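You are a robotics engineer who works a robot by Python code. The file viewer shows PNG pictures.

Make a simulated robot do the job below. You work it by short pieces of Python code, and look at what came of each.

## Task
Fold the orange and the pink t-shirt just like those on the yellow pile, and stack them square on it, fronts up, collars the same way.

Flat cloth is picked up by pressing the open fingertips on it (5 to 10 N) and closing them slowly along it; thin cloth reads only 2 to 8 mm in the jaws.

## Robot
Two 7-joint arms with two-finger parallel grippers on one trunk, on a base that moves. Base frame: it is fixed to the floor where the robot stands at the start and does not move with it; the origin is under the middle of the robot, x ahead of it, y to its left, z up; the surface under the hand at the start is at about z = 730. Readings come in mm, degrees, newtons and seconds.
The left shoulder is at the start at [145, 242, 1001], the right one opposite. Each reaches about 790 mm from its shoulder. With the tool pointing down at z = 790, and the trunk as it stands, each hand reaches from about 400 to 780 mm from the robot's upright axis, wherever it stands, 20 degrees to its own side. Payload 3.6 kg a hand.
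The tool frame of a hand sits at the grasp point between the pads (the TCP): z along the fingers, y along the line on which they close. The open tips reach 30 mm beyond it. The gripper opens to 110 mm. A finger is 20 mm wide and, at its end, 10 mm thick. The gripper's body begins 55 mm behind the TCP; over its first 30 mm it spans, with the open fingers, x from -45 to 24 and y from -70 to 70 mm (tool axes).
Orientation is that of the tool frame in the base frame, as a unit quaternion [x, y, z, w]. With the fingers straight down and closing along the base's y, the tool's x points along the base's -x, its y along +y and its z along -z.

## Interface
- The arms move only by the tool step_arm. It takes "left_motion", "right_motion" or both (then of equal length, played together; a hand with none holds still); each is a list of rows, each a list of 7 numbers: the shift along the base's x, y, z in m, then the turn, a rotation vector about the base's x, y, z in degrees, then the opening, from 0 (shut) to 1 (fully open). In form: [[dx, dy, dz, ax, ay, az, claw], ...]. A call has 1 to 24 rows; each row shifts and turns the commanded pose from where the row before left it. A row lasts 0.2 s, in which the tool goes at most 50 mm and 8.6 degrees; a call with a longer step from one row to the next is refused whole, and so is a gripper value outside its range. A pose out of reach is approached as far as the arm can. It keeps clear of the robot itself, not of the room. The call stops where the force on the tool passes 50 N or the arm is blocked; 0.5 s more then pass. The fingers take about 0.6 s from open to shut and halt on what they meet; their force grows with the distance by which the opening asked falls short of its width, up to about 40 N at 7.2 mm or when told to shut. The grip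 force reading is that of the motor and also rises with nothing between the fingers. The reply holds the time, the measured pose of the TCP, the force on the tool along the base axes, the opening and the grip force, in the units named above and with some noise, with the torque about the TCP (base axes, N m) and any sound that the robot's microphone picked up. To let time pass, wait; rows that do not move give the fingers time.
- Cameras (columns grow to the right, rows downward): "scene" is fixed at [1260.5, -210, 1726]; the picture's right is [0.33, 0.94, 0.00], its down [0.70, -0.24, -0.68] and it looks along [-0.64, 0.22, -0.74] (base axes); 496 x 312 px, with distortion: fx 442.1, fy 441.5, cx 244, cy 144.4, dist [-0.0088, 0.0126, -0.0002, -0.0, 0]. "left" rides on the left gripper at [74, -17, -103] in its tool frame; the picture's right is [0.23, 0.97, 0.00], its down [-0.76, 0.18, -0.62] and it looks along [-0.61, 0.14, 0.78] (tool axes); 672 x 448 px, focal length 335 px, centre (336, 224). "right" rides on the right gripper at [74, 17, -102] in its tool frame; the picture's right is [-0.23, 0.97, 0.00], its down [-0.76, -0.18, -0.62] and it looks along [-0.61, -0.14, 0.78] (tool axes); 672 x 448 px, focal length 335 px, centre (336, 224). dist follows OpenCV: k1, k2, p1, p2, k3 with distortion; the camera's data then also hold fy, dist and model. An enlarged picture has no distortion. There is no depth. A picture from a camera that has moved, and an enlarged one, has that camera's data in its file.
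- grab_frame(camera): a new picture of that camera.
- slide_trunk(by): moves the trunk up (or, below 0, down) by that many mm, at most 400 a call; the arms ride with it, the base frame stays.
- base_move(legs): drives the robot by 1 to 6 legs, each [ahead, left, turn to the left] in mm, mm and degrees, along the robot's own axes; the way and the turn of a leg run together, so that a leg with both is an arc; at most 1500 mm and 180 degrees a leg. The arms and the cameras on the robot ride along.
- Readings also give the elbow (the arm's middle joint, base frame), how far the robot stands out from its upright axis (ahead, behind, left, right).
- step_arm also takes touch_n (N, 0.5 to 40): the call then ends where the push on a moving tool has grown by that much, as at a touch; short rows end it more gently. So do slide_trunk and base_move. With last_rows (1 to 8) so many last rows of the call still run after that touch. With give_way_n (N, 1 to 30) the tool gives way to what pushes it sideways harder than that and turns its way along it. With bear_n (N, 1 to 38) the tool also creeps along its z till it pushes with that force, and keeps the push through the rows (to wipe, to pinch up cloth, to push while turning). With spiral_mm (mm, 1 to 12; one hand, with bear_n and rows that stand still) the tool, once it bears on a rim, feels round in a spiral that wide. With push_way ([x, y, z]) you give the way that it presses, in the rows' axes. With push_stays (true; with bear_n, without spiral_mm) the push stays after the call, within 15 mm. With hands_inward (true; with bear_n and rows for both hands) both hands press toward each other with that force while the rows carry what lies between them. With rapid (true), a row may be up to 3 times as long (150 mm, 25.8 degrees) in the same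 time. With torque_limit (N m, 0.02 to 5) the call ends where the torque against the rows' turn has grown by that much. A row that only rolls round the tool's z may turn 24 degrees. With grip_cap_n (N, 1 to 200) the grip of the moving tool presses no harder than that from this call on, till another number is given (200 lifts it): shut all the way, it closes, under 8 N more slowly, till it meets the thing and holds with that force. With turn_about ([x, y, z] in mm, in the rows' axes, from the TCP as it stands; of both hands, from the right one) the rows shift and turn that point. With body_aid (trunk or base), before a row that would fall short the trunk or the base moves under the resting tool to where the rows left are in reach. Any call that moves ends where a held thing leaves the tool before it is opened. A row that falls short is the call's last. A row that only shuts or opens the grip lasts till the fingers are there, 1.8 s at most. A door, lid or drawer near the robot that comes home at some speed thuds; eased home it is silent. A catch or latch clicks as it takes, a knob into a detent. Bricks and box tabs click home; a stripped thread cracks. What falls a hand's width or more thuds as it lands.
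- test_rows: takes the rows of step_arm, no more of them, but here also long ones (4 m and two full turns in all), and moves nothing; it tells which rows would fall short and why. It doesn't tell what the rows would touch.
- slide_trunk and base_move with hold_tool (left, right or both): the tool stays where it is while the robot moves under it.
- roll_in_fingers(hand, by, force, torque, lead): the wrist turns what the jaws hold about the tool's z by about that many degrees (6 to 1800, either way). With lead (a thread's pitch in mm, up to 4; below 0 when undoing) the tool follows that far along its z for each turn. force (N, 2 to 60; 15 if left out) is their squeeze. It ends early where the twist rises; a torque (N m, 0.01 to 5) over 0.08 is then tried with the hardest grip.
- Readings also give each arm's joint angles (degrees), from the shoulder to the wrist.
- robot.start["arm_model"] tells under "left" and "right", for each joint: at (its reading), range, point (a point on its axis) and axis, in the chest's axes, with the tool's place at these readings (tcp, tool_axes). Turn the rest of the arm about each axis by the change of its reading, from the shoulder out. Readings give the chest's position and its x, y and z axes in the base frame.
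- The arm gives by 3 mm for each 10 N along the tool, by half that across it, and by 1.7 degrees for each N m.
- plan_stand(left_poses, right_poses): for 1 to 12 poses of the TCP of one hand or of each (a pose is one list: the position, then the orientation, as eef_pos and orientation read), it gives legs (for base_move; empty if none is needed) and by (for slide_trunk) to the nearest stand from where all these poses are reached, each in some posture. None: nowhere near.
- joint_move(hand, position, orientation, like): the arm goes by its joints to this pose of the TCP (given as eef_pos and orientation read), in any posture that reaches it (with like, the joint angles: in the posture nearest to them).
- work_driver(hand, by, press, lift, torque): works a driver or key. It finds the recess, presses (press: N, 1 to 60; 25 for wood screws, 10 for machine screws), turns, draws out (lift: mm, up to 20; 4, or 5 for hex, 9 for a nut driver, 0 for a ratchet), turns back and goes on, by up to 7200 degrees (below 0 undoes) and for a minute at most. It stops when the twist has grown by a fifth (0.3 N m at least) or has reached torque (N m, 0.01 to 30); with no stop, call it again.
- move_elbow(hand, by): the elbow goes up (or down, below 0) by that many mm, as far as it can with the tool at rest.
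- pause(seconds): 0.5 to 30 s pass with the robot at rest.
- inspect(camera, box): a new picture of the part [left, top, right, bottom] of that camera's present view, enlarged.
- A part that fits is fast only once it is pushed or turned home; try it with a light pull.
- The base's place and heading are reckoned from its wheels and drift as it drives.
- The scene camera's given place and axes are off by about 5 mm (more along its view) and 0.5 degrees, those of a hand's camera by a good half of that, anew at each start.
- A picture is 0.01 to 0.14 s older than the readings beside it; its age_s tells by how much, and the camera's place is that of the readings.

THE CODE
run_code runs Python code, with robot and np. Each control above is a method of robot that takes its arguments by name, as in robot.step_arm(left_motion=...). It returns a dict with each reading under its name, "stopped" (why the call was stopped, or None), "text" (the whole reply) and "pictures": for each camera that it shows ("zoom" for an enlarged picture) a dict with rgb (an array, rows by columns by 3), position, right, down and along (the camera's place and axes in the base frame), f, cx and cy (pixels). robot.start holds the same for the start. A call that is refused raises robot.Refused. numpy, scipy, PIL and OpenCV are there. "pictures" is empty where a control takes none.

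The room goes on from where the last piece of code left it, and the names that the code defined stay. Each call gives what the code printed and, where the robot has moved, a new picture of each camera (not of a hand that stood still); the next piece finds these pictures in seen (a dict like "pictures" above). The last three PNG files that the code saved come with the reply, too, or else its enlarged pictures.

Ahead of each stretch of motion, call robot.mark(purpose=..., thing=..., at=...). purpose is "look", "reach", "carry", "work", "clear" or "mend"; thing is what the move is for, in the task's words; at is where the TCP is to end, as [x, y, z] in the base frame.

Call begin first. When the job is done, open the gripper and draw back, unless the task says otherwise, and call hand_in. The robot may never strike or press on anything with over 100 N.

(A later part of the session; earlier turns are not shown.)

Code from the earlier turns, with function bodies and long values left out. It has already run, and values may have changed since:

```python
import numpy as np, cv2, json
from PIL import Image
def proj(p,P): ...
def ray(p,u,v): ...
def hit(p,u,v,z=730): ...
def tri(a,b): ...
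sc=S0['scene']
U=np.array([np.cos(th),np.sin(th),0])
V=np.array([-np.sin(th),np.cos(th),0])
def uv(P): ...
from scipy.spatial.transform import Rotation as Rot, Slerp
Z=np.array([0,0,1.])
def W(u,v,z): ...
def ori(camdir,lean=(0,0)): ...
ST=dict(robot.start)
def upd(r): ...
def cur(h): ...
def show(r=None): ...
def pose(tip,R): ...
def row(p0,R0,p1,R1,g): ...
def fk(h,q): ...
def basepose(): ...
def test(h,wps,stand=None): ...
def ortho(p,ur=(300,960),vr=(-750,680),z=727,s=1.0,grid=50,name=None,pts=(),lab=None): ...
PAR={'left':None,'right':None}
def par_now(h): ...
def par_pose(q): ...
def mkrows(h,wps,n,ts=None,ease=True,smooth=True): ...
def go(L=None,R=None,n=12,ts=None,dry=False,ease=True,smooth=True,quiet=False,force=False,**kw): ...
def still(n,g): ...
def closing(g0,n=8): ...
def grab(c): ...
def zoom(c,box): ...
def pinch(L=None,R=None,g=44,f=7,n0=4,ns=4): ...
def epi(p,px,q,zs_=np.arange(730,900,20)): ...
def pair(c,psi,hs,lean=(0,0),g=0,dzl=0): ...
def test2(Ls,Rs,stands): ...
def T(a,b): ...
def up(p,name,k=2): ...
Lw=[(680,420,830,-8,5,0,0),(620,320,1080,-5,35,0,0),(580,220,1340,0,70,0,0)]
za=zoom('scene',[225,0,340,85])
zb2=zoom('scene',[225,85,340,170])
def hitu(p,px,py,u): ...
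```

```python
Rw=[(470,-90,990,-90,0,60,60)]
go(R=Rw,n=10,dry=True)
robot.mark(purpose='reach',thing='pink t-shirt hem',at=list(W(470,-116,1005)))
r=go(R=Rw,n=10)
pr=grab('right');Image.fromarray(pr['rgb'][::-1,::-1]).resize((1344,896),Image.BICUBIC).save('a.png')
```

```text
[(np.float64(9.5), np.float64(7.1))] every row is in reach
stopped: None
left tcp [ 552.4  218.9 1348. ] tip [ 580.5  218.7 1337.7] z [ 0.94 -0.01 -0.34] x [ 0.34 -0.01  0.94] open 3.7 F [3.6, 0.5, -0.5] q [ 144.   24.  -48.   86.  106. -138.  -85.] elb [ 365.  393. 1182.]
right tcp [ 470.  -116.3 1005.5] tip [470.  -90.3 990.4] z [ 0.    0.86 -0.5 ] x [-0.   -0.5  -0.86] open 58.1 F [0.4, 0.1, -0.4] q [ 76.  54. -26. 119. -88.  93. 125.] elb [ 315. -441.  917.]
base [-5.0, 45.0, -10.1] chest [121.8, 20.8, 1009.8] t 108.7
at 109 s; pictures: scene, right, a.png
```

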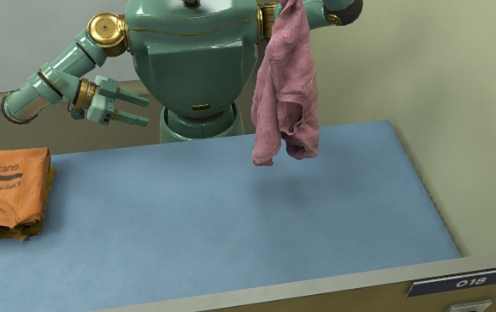

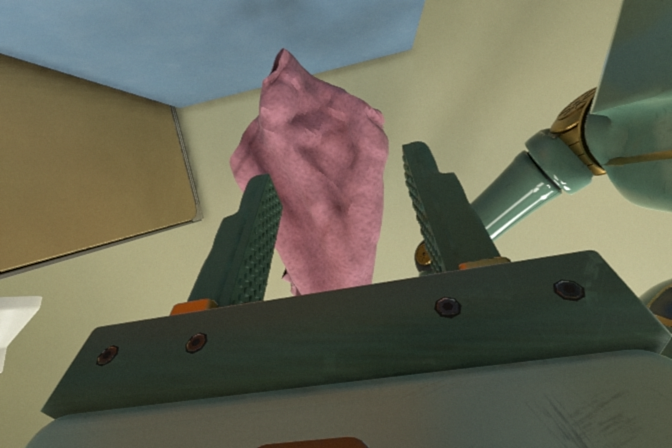

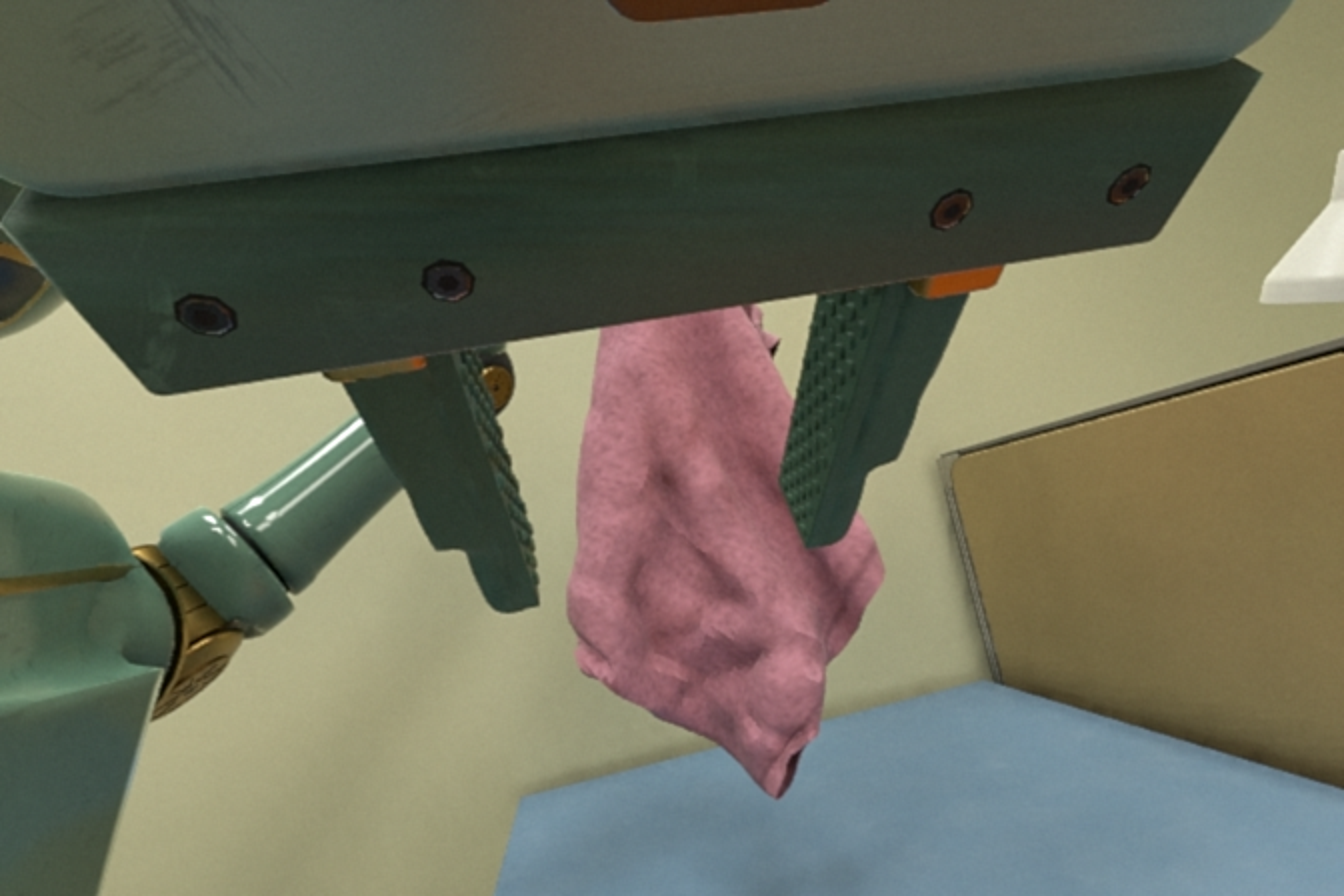

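```python
def upf(p,name,k=2): Image.fromarray(cv2.resize(p['rgb'][::-1,::-1],None,fx=k,fy=k,interpolation=cv2.INTER_CUBIC)).save(name)
zr=zoom('right',[215,35,410,195]);upf(zr,'a.png')
zr2=zoom('right',[230,160,400,300]);upf(zr2,'b.png')
zb2=zoom('scene',[225,85,340,170]);up(zb2,'c.png')
```

```text
at 109 s; pictures: a.png, b.png, c.png
```

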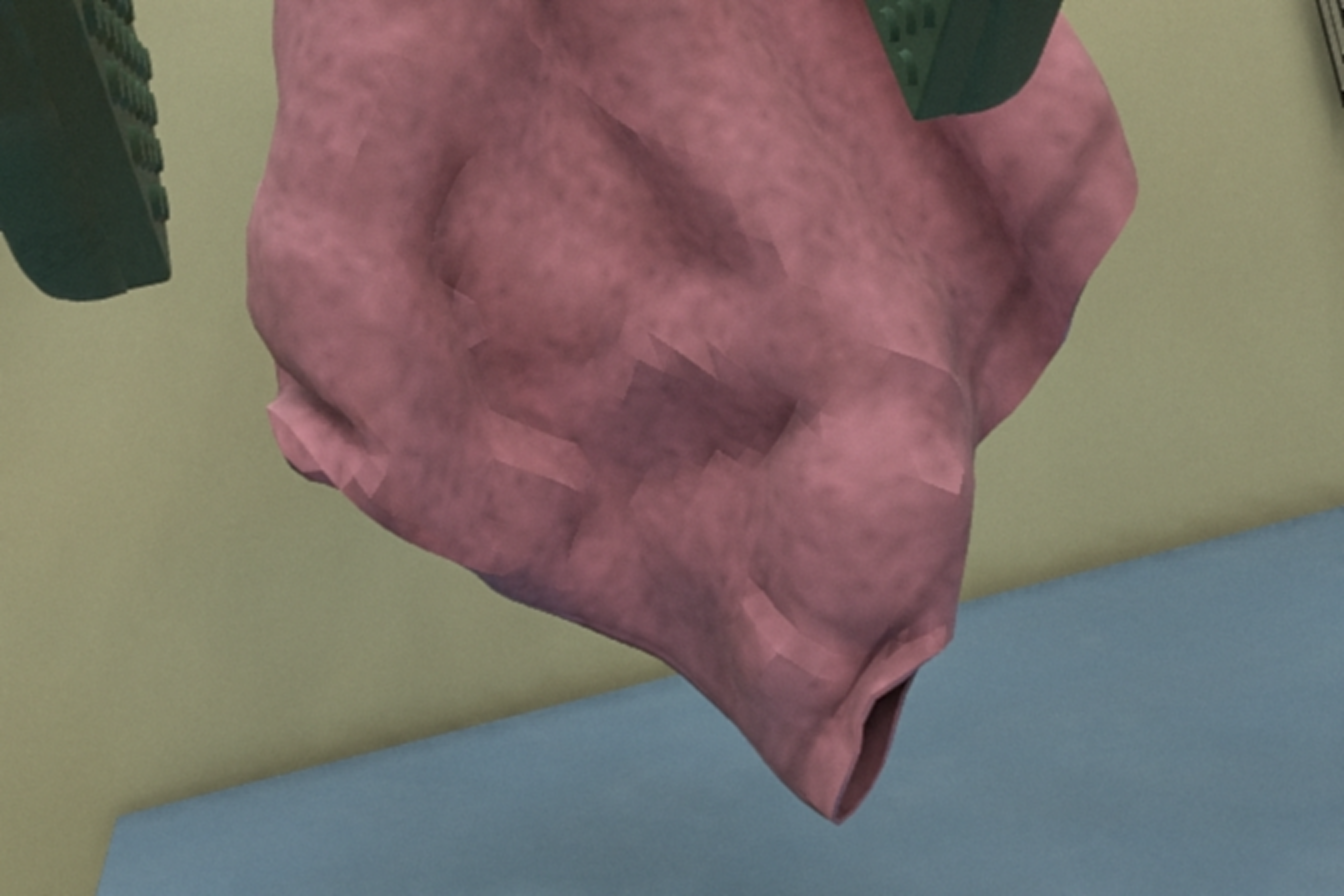

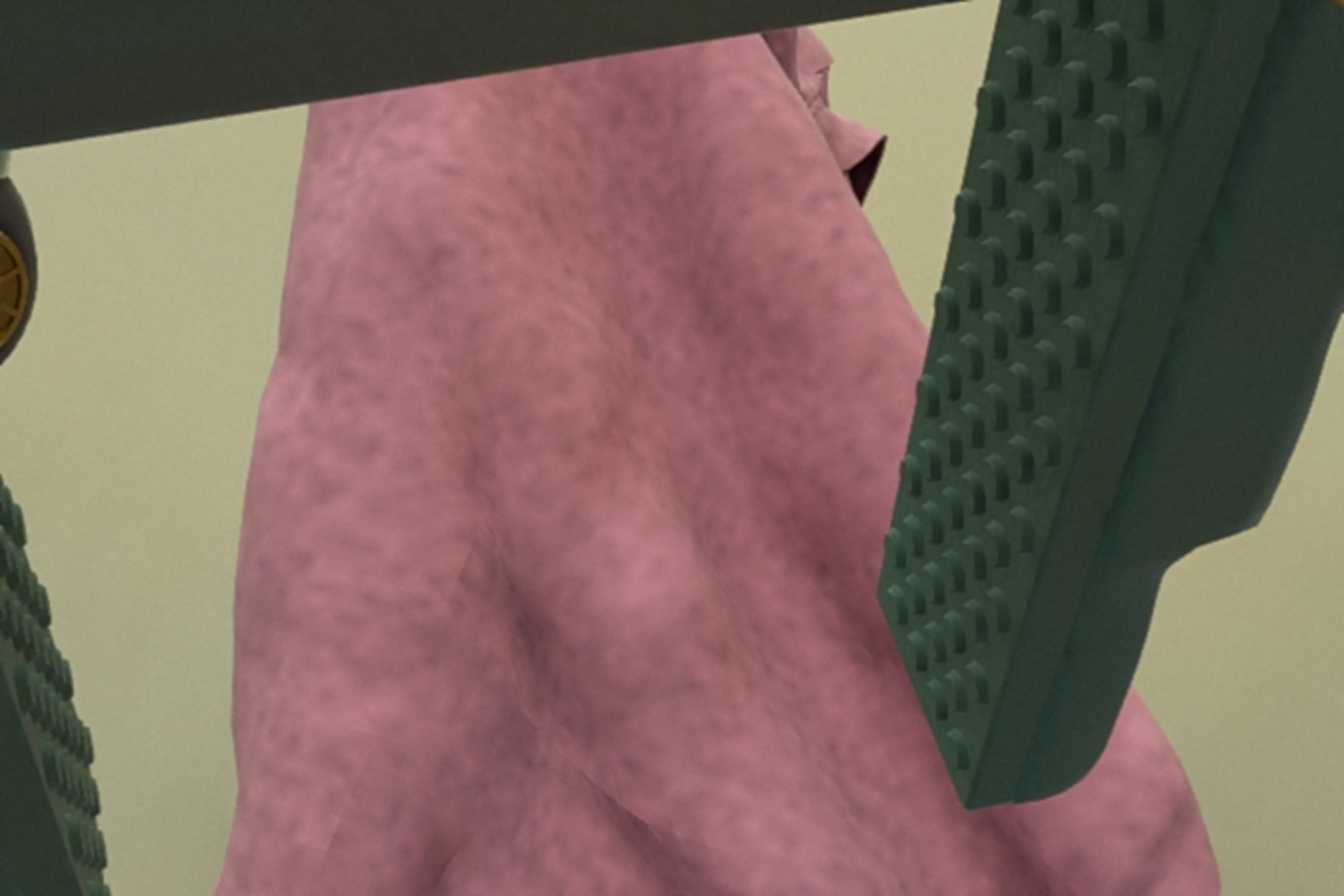

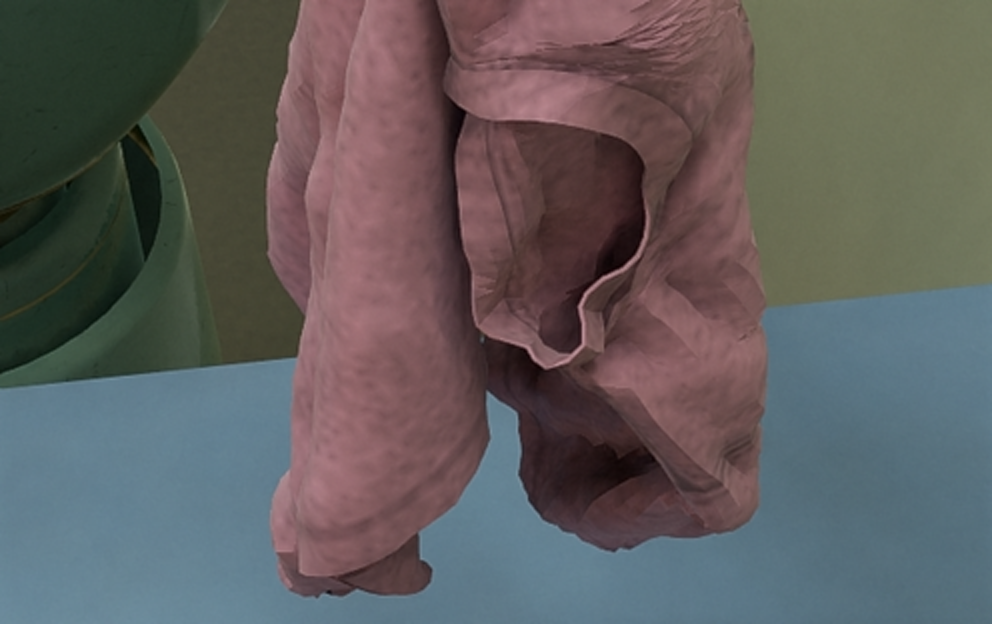

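```python
def epl(p,px,q,name,rng,axis=1,k=2,flip=False):
    im=q['rgb'].copy()
    im=cv2.resize(im,None,fx=k,fy=k,interpolation=cv2.INTER_CUBIC)
    cols=[(255,0,0),(0,255,0),(0,0,255),(255,255,0),(0,255,255),(255,0,255),(255,255,255)]
    A=[U,V,Z][axis]
    for i,pp in enumerate(px):
        d=ray(p,*pp);o=np.asarray(p['position'])
        for t in rng:
            X=o+d*(t-o@A)/(d@A); c=proj(q,X)*k
            cv2.circle(im,(int(c[0]),int(c[1])),2,cols[i%7],-1)
            if t%40==0: cv2.putText(im,str(t),(int(c[0])+3,int(c[1])-3),0,0.35,cols[i%7],1)
    Image.fromarray(im).save(name)
fl=lambda x,y:(672-x/2,448-y/2)
pts=[fl(1137,190),fl(1060,15),fl(1065,335),fl(950,640),fl(840,820),fl(270,410)]
zb3=zoom('scene',[225,95,340,180])
epl(zr,pts,zb3,'a.png',range(120,320,10))
for p_ in pts:
    d=ray(zr,*p_);o=zr['position'];print([uv(o+d*(t-o@V)/(d@V)).round().tolist() for t in (160,190,220)])
```

```text
[[626.0, 160.0, 945.0], [639.0, 190.0, 942.0], [652.0, 220.0, 938.0]]
[[618.0, 160.0, 986.0], [630.0, 190.0, 985.0], [643.0, 220.0, 985.0]]
[[602.0, 160.0, 919.0], [614.0, 190.0, 913.0], [625.0, 220.0, 908.0]]
[[563.0, 160.0, 864.0], [571.0, 190.0, 854.0], [579.0, 220.0, 845.0]]
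[[532.0, 160.0, 835.0], [538.0, 190.0, 823.0], [544.0, 220.0, 812.0]]
[[433.0, 160.0, 940.0], [432.0, 190.0, 936.0], [431.0, 220.0, 932.0]]
at 109 s; pictures: a.png
```

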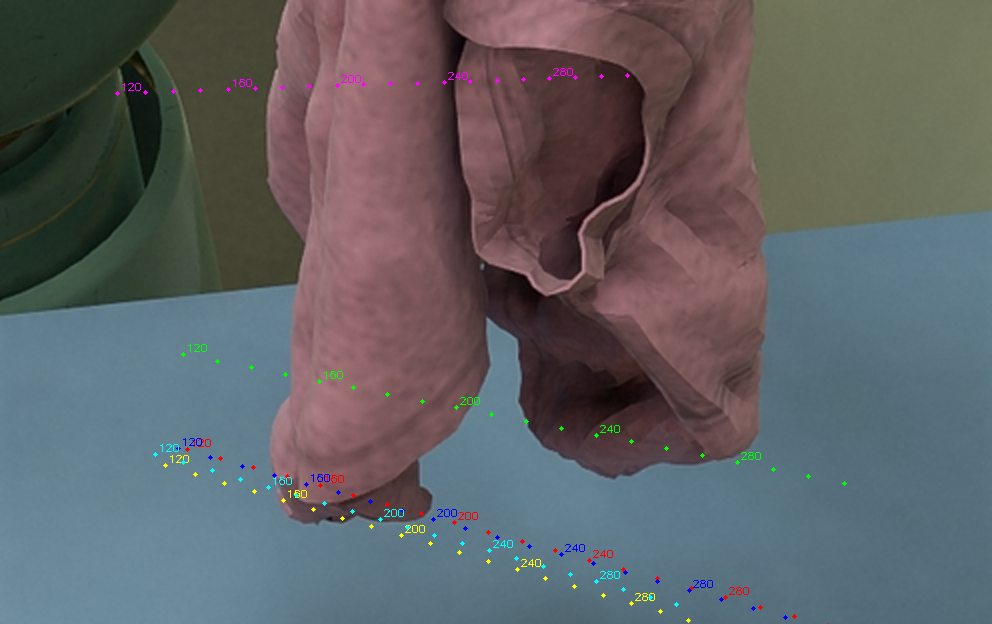

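```python
def hd(h,l): return (l*np.cos(np.radians(h)),l*np.sin(np.radians(h)))
for tip,h,l in [((480,170,1310),-100,80),((450,150,1310),-110,80),((450,150,1310),-120,80),((480,170,1310),-90,80)]:
    Lw=[(540,200,1325,-35,*hd(-35,75),0),(500,180,1315,-70,*hd(-70,78),0),(*tip,h,*hd(h,l),0)]
    go(L=Lw,n=20,dry=True)
```

```text
[(np.float64(6.6), np.float64(5.9))] every row is in reach
[(np.float64(7.2), np.float64(6.5))] left hand would fall short: row 19 (row 19: joint 5 at its end (1 is at the shoulder); short by 4.0 mm and 4.0 degrees; another posture of the arm reaches the last pose; with body_aid the robot looks for a place from which the rows are in reach)
[(np.float64(7.8), np.float64(7.1))] left hand would fall short: row 17, 18, 19 (row 17: joint 5 at its end (1 is at the shoulder); short by 5.0 mm and 7.0 degrees; another posture of the arm reaches the last pose; with body_aid the robot looks for a place from which the rows are in reach)
[(np.float64(5.9), np.float64(5.4))] every row is in reach
at 109 s; pictures: scene
```

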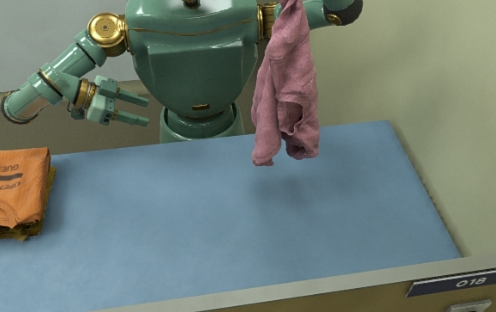

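```python
Lw=[(540,210,1330,-35,*hd(-35,75),0),(500,195,1322,-70,*hd(-70,78),0),(480,185,1320,-100,*hd(-100,80),0)]
robot.mark(purpose='work',thing='pink t-shirt',at=list(W(485,214,1325)))
r=go(L=Lw,n=20)
r=upd(robot.pause(seconds=1))
pr=grab('right');upf(pr,'a.png')
zs=zoom('scene',[190,0,360,170]);up(zs,'b.png')
```

```text
stopped: None
left tcp [ 484.7  214.3 1324.7] tip [ 479.6  185.2 1319.4] z [-0.17 -0.97 -0.18] x [-0.02 -0.17  0.98] open 3.7 F [0.1, 5.4, -2.0] q [ 121.   17.   -5.   66.  164. -133. -144.] elb [ 421.  376. 1086.]
right tcp [ 470.2 -116.1 1005.2] tip [470.3 -90.2 990.1] z [ 0.    0.86 -0.5 ] x [-0.   -0.5  -0.86] open 58.1 F [0.4, 0.2, -0.3] q [ 77.  54. -26. 119. -88.  93. 125.] elb [ 315. -441.  916.]
base [-5.0, 45.0, -10.1] chest [122.5, 20.7, 1008.6] t 114.0
at 115 s; pictures: scene, left, a.png, b.png
```

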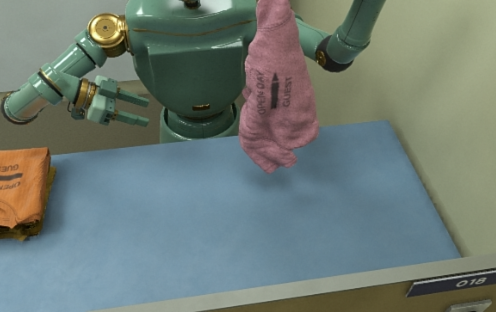

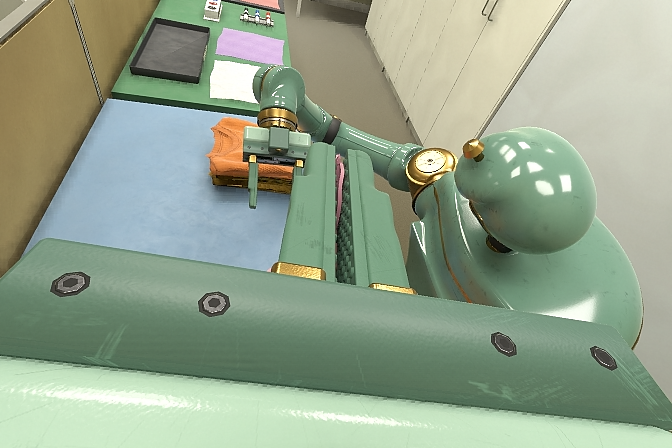

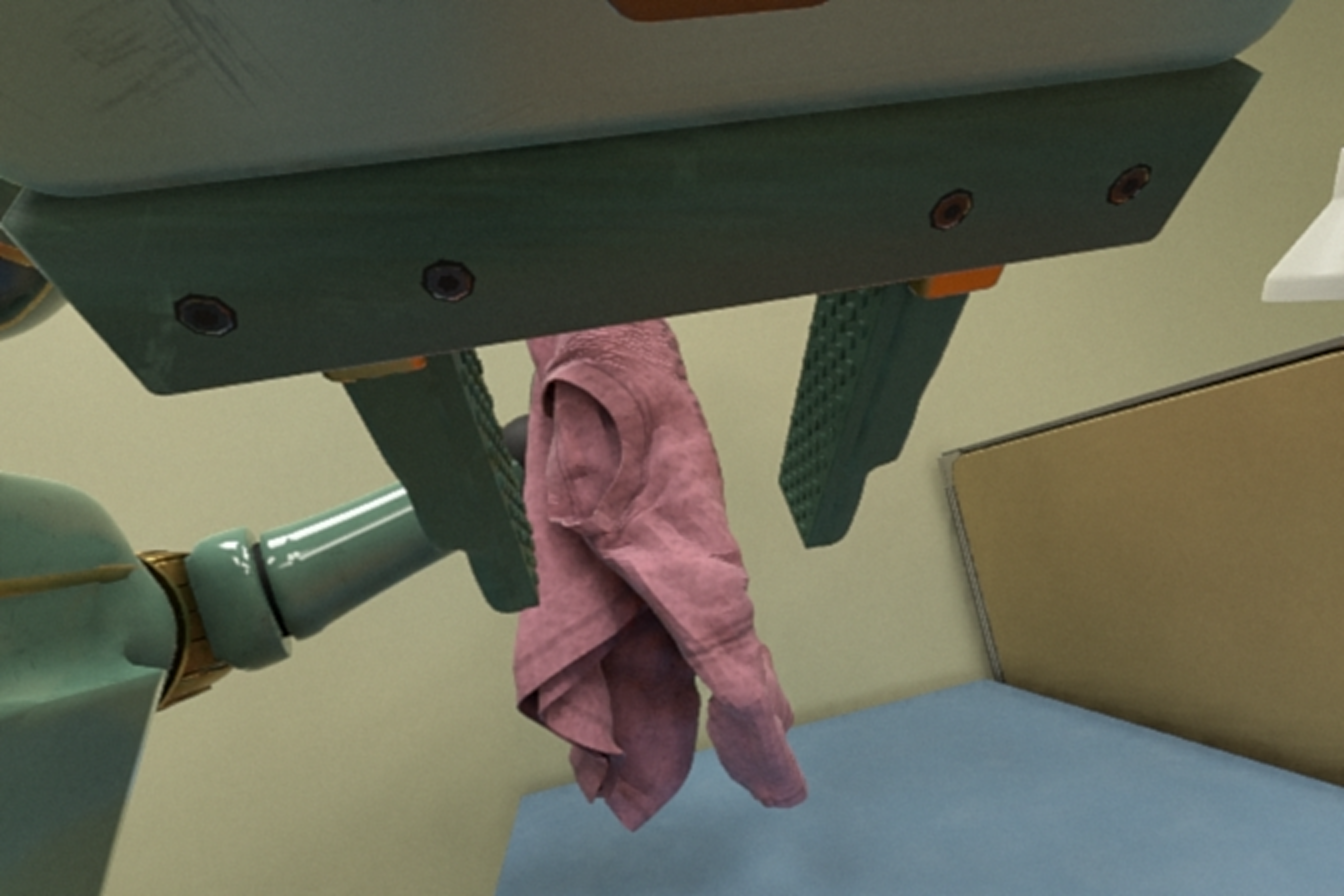

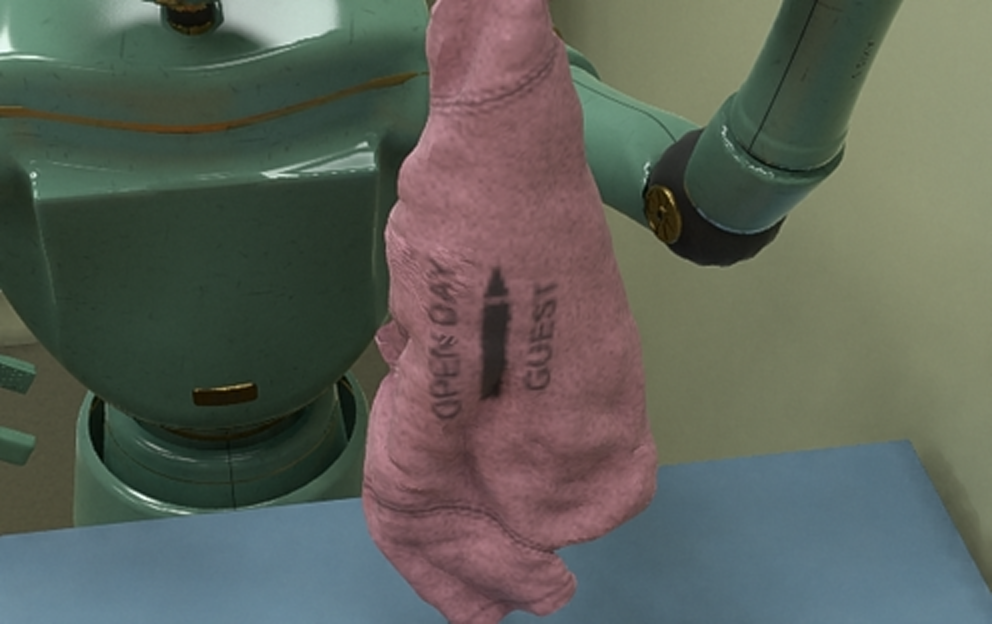

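```python
zr=zoom('right',[250,35,430,215]);upf(zr,'a.png')
zs=zoom('scene',[215,95,325,180]);up(zs,'b.png')
```

```text
at 115 s; pictures: a.png, b.png
```

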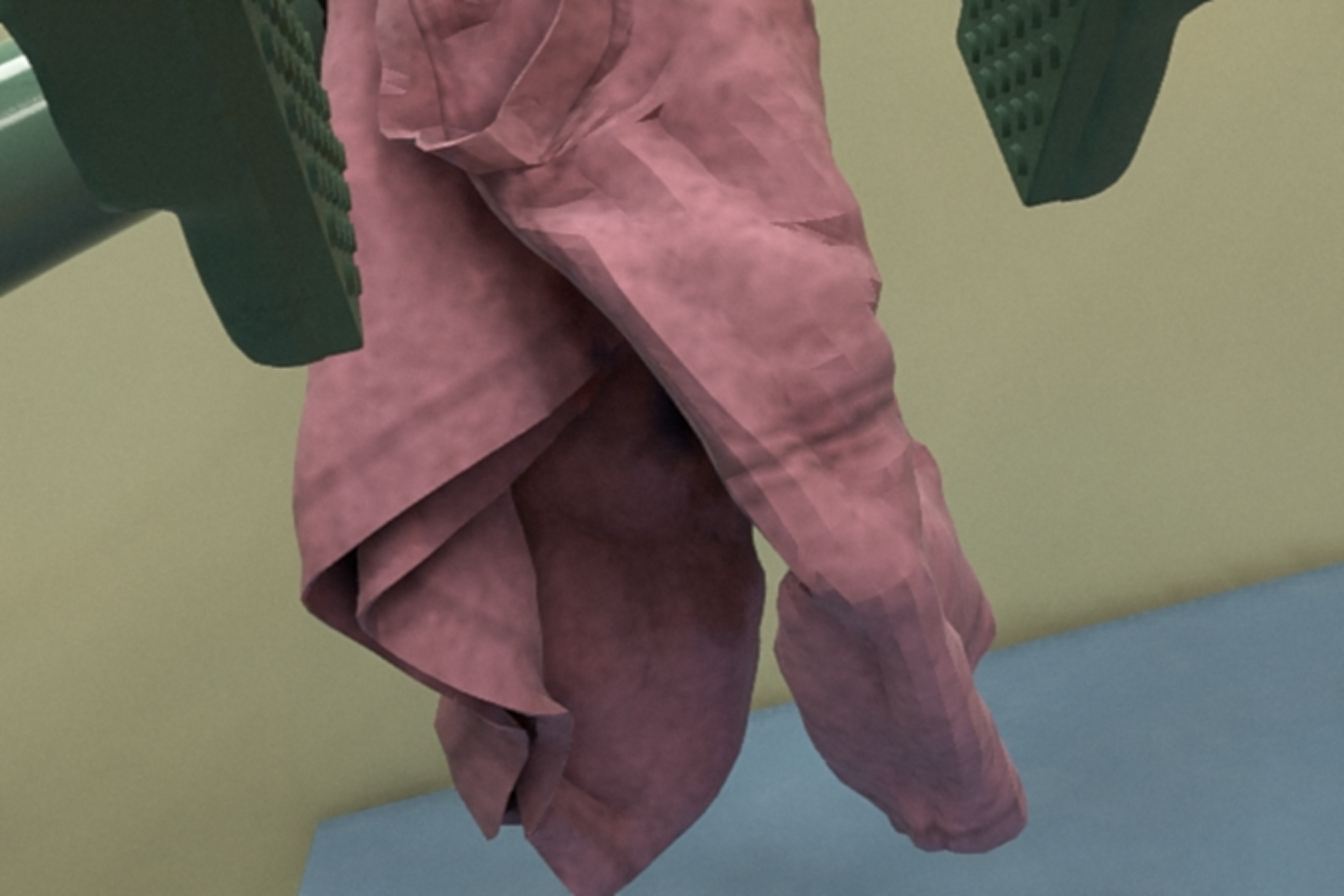

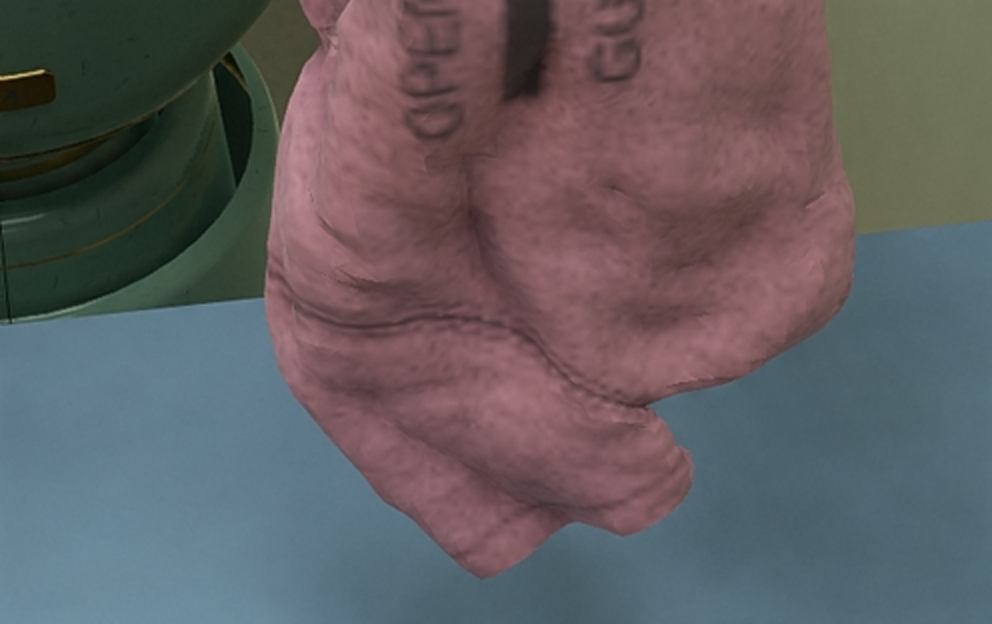

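```python
print('B',T((zr,*fl(722,472)),(zs,134,134)))
print('collar base',T((zr,*fl(480,180)),(zs,160,22)),'collar tip',T((zr,*fl(425,148)),(zs,152,5)))
print('armhole mid',T((zr,*fl(890,385)),(zs,200,160)),'sleeve tip',T((zr,*fl(1010,845)),(zs,242,288)))
pts=[fl(722,472),fl(620,325),fl(520,232),fl(480,180),fl(800,440),fl(890,385),fl(780,560)]
epl(zr,pts,zs,'a.png',range(80,240,10))
for p_ in pts:
    d=ray(zr,*p_);o=zr['position'];print([uv(o+d*(t-o@V)/(d@V)).round().tolist() for t in (130,150,170)])
```

```text
B (array([496., 133., 925.]), np.float64(6.1))
collar base (array([457., 155., 995.]), np.float64(8.9)) collar tip (array([ 447.,  151., 1004.]), np.float64(10.1))
armhole mid (array([541., 171., 933.]), np.float64(1.2)) sleeve tip (array([555., 203., 809.]), np.float64(2.8))
[[491.0, 130.0, 930.0], [493.0, 150.0, 926.0], [495.0, 170.0, 923.0]]
[[475.0, 130.0, 965.0], [477.0, 150.0, 963.0], [478.0, 170.0, 962.0]]
[[458.0, 130.0, 989.0], [458.0, 150.0, 988.0], [458.0, 170.0, 988.0]]
[[451.0, 130.0, 1001.0], [451.0, 150.0, 1002.0], [451.0, 170.0, 1002.0]]
[[509.0, 130.0, 932.0], [512.0, 150.0, 929.0], [515.0, 170.0, 926.0]]
[[531.0, 130.0, 940.0], [536.0, 150.0, 937.0], [540.0, 170.0, 934.0]]
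[[500.0, 130.0, 909.0], [502.0, 150.0, 904.0], [505.0, 170.0, 900.0]]
at 115 s; pictures: a.png
```

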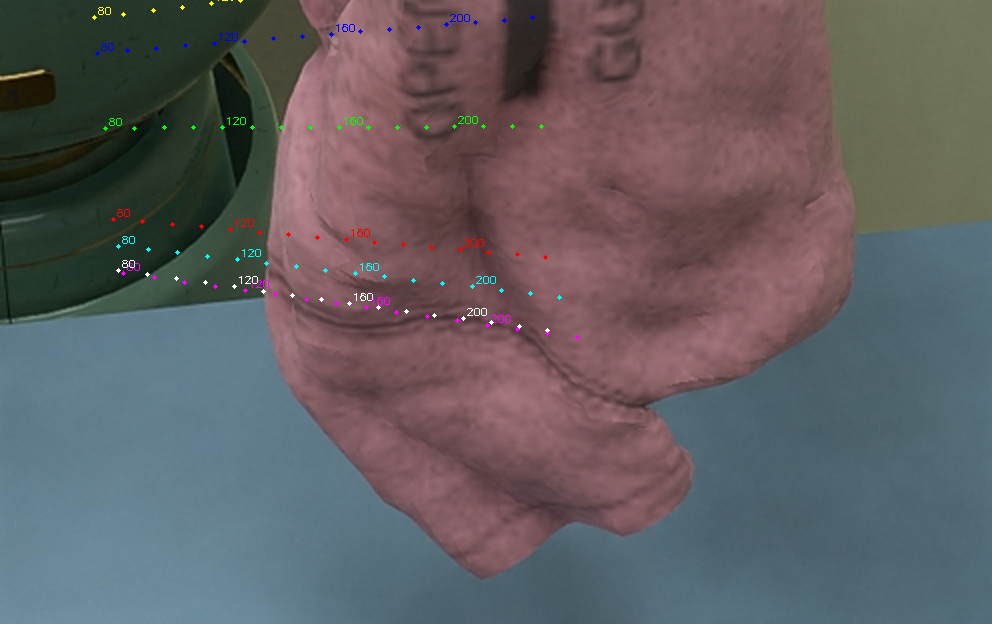

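```python
def R_from(zd,xd):
    z=W(*zd);z/=np.linalg.norm(z);x=W(*xd);x=x-z*(x@z);x/=np.linalg.norm(x)
    return Rot.from_matrix(np.stack([x,np.cross(z,x),z],1))
def R2par(R,ref):
    z=R.as_matrix()[:,2];ax=np.cross(-Z,z);n=np.linalg.norm(ax);ang=np.degrees(np.arctan2(n,-z[2]));ax=ax/max(n,1e-9)
    l=np.cross(ax,-Z)*ang;x=uv((Rot.from_rotvec(-ax*np.radians(ang))*R).as_matrix()[:,0]);cd=np.degrees(np.arctan2(x[1],x[0]))
    return (cd+360*np.round((ref-cd)/360),l@U,l@V)
apB=np.array([0.55,0.82,-0.12]);apB/=np.linalg.norm(apB)
oB=R2par(R_from(apB,(0.45,-0.25,-0.85)),-90);print(oB)
PB=np.array([490,133,932.])
go(R=[(*(PB-60*apB),*oB,44),(*(PB+22*apB),*oB,44)],n=14,dry=True)
robot.mark(purpose='reach',thing='pink t-shirt shoulder',at=list(W(*(PB-8*apB))))
r=go(R=[(*(PB-55*apB),*oB,44)],n=10)
pr=grab('right');upf(pr,'a.png');zs2=zoom('scene',[200,95,310,180]);up(zs2,'b.png')
```

```text
(np.float64(-92.39646825850276), np.float64(46.27321879874259), np.float64(68.98916257267076))
[(np.float64(28.8), np.float64(7.2))] right hand would fall short: row 5, 6, 7, 8, 9 (row 5: joint 4 at its end (1 is at the shoulder); short by 5.0 mm and 2.0 degrees; another posture of the arm reaches the last pose; with body_aid the robot looks for a place from which the rows are in reach)
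Traceback (most recent call last):
  File "code54", line 13, in <module>
    r=go(R=[(*(PB-55*apB),*oB,44)],n=10)
  File "code9", line 41, in go
    if 'fall short' in t and not force: raise Exception(t)
                                        ^^^^^^^^^^^^^^^^^^
Exception: right hand would fall short: row 7, 8, 9, 10 (row 7: joint 4 at its end (1 is at the shoulder); short by 16.0 mm and 4.0 degrees; the last pose is in reach with the trunk moved by 50.0 mm; with body_aid the robot looks for a place from which the rows are in reach)
at 115 s; pictures: scene
```

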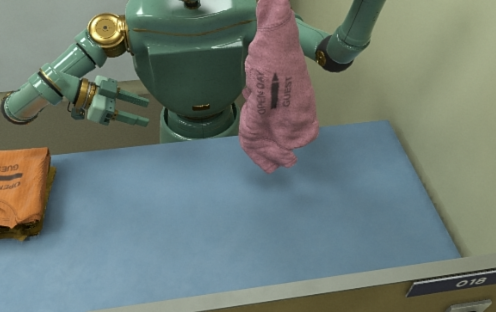

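```python
PB=np.array([550,133,917.])
Lw=[(540,185,1305,-100,*hd(-100,80),0)]
go(L=Lw,R=[(*(PB-55*apB),*oB,44)],n=12,dry=True)
robot.mark(purpose='reach',thing='pink t-shirt shoulder',at=list(W(*(PB-8*apB))))
r=go(L=Lw,R=[(*(PB-55*apB),*oB,44)],n=12)
r=upd(robot.pause(seconds=0.6))
pr=grab('right');upf(pr,'a.png');zs2=zoom('scene',[200,110,310,195]);up(zs2,'b.png')
```

```text
[(np.float64(6.0), np.float64(0.0)), (np.float64(19.5), np.float64(4.3))] every row is in reach
stopped: stopped in row 12 (right hand): the arm was blocked (forearm on something outside); the commanded pose is now the measured one
left tcp [ 539.2  214.5 1311.3] tip [ 534.2  185.4 1306.1] z [-0.17 -0.97 -0.17] x [-0.03 -0.17  0.98] open 3.7 F [0.5, 5.7, -2.0] q [ 124.   15.   -5.   50.  163. -140. -152.] elb [ 419.  364. 1101.]
right tcp [501.7  46.1 935.5] tip [517.2  71.3 930.6] z [ 0.52  0.84 -0.16] x [ 0.35 -0.38 -0.85] open 43.2 F [0.4, 0.5, -0.8] q [  60.   31.  -43.  136. -157.   59.  155.] elb [ 331. -339.  801.]
base [-5.1, 45.0, -10.1] chest [122.5, 21.0, 1008.6] t 118.8
at 120 s; pictures: scene, right, left, a.png, b.png
```

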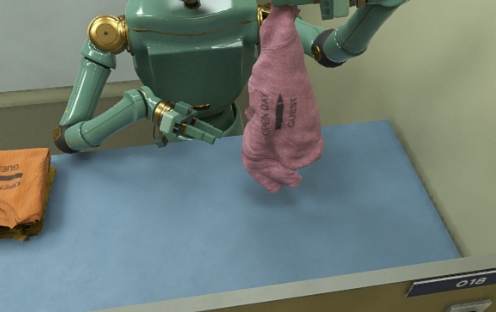

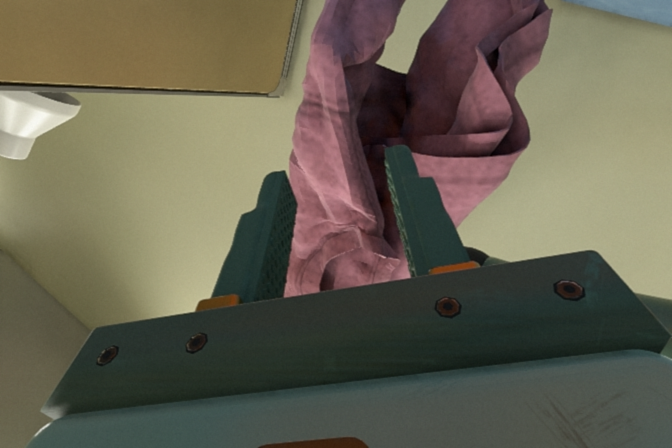

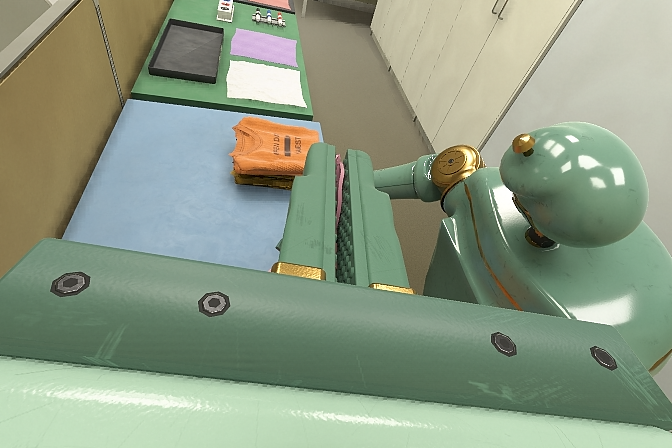

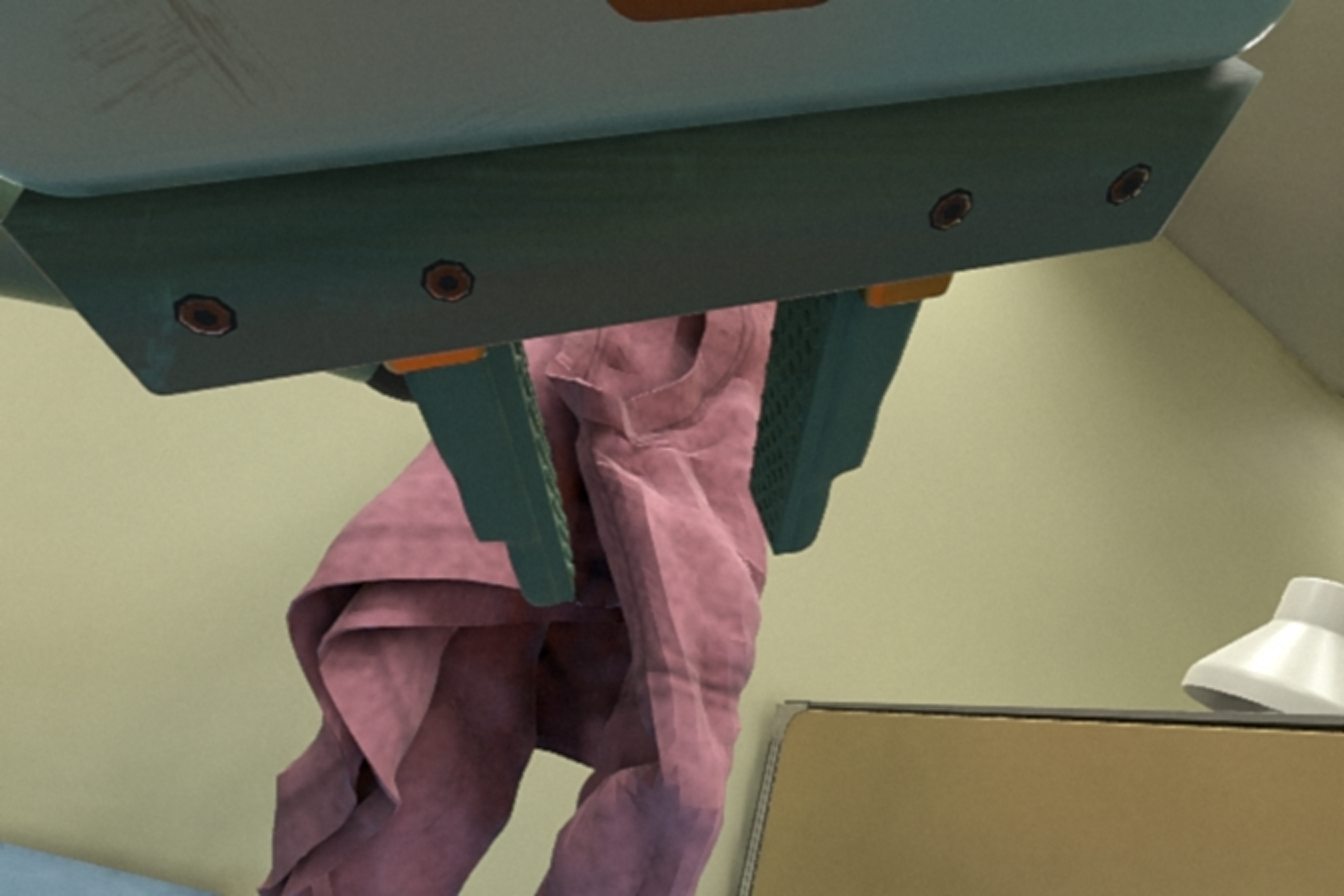

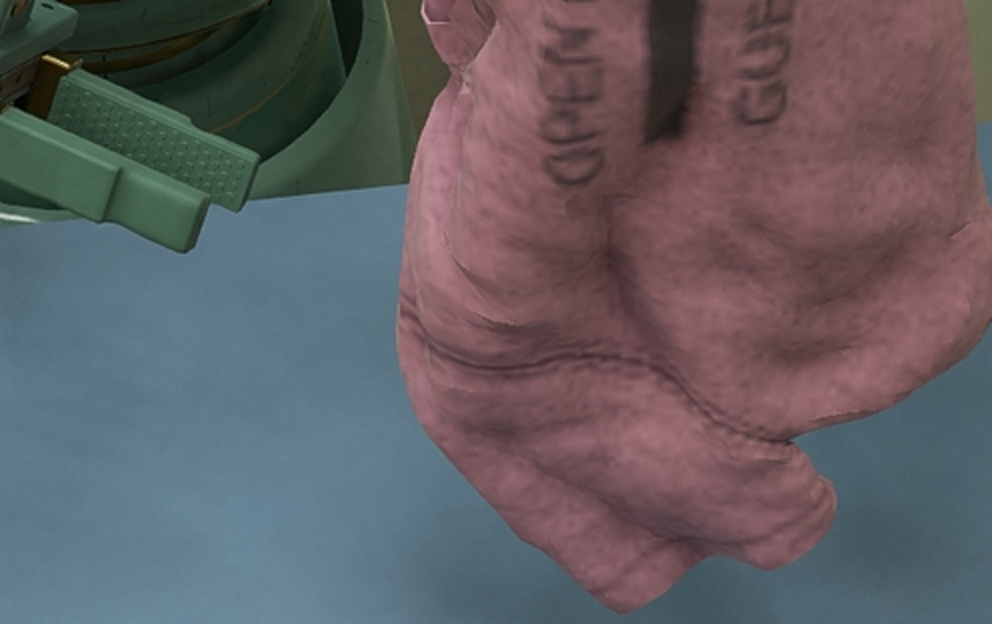

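```python
zs3=zoom('scene',[0,100,166,250]);up(zs3,'a.png')
zl3=zoom('left',[215,100,345,200]);up(zl3,'b.png')
z_=zoom('scene',[0,130,166,255]);up(z_,'c.png')
def armpts(h):
    _,_,pts=fk(h,ST[h+'_joint angles']);C=np.array(ST['chest axes']).T;c=np.array(ST['chest position'])
    return [uv(c+C@p).round() for p in pts]
print(armpts('right'))
```

```text
[array([ 136., -130., 1002.]), array([ 137., -198., 1002.]), array([ 188., -246.,  940.]), array([ 331., -340.,  801.]), array([ 373., -266.,  848.]), array([ 402., -113.,  967.]), array([431., -67., 958.])]
at 120 s; pictures: a.png, b.png, c.png
```

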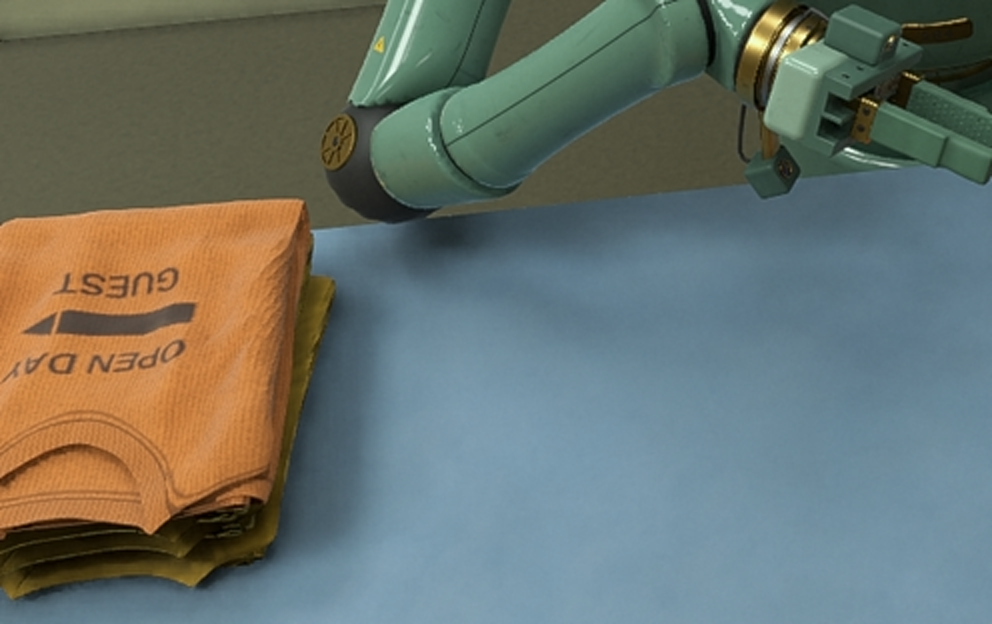

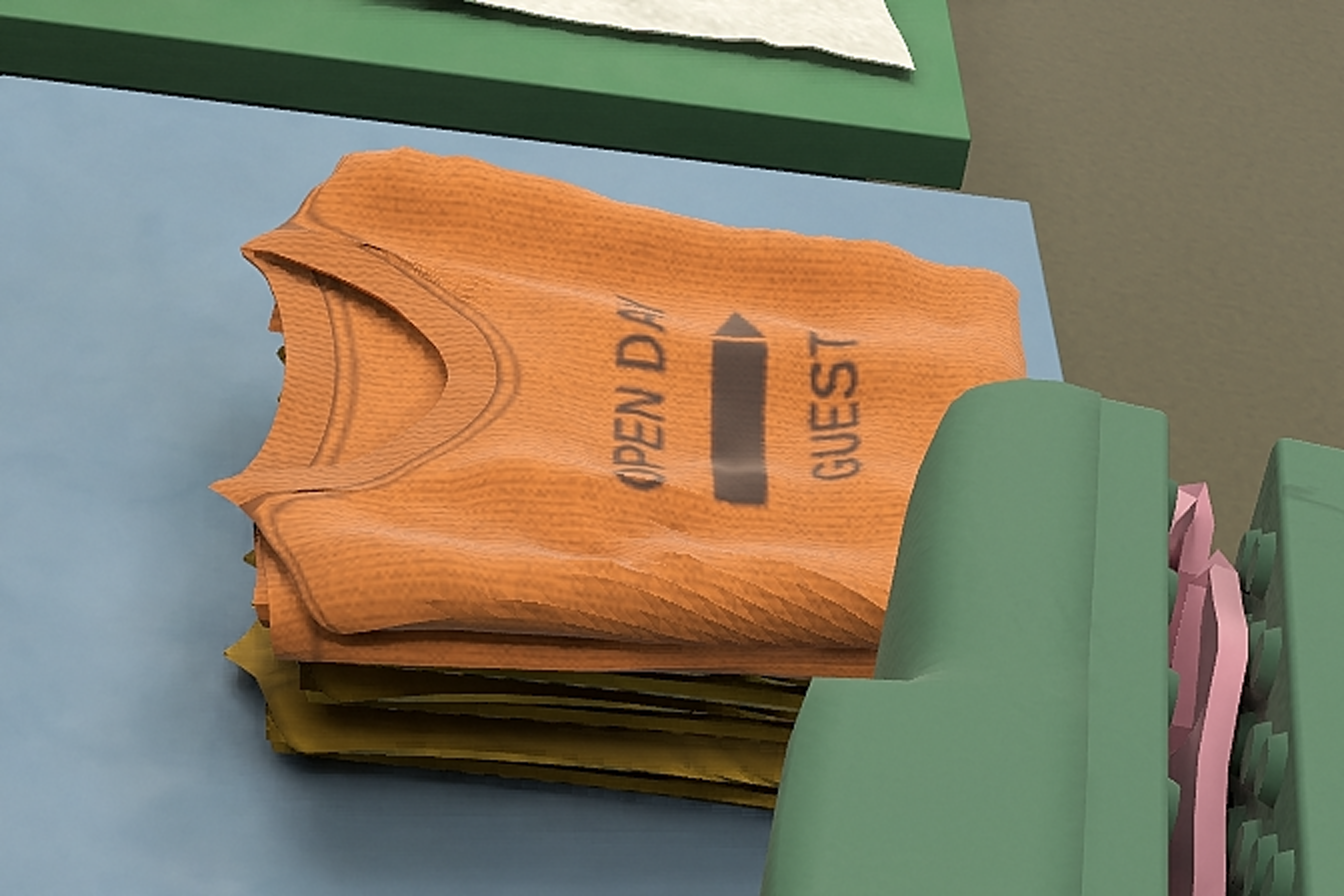

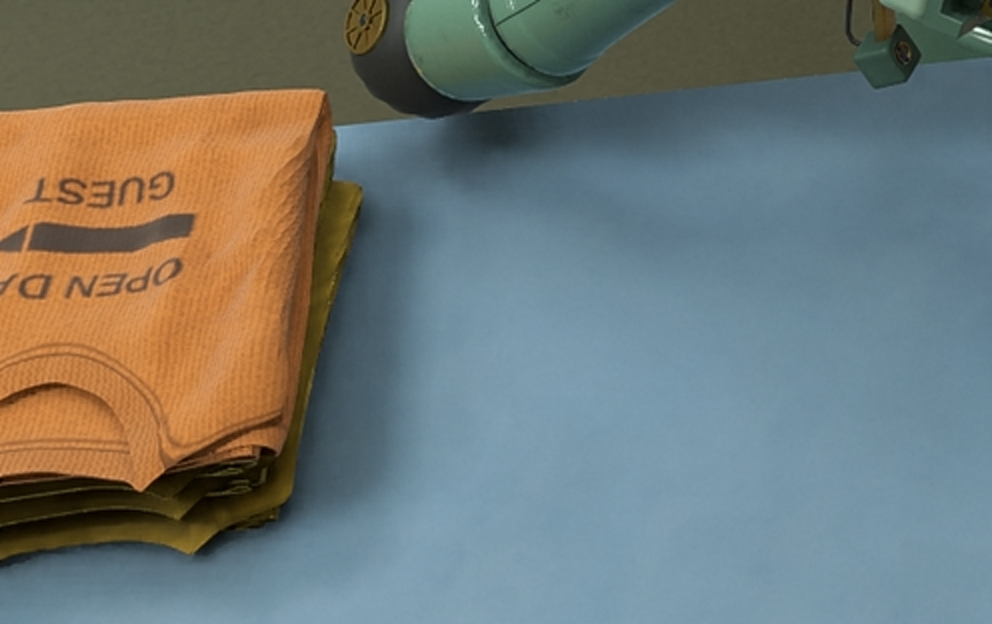

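```python
PAR['right']=np.array([*PAR['right'][:6],44.])
robot.mark(purpose='mend',thing='right elbow off the table edge',at=list(cur('right')[0]+np.array([0,0,130])))
r=upd(robot.slide_trunk(by=130));show(r);print(armpts('right'),ST['chest axes'])
pr=grab('right');upf(pr,'a.png');zs2=zoom('scene',[200,70,330,170]);up(zs2,'b.png')
```

```text
stopped: None
left tcp [ 542.4  214.8 1402.8] tip [ 537.4  185.7 1397.6] z [-0.17 -0.97 -0.17] x [-0.03 -0.17  0.99] open 3.7 F [0.2, 5.4, -1.7] q [ 127.   12.   -6.   24.  162. -148. -163.] elb [ 360.  349. 1247.]
right tcp [ 502.8   46.5 1026.4] tip [ 518.3   71.7 1021.4] z [ 0.52  0.84 -0.17] x [ 0.35 -0.38 -0.85] open 43.2 F [0.6, 0.0, -0.7] q [  57.   31.  -44.  127. -149.   53.  152.] elb [ 303. -340.  909.]
base [-4.9, 45.0, -10.1] chest [83.1, 27.9, 1101.7] t 122.1
[array([  97., -131., 1097.]), array([  97., -199., 1097.]), array([ 153., -246., 1039.]), array([ 304., -340.,  909.]), array([ 354., -268.,  949.]), array([ 404., -113., 1058.]), array([ 432.,  -67., 1049.])] [[0.9566, -0.1713, -0.2359], [0.1762, 0.9844, -0.0001], [0.2322, -0.0415, 0.9718]]
at 123 s; pictures: scene, right, left, a.png, b.png
```

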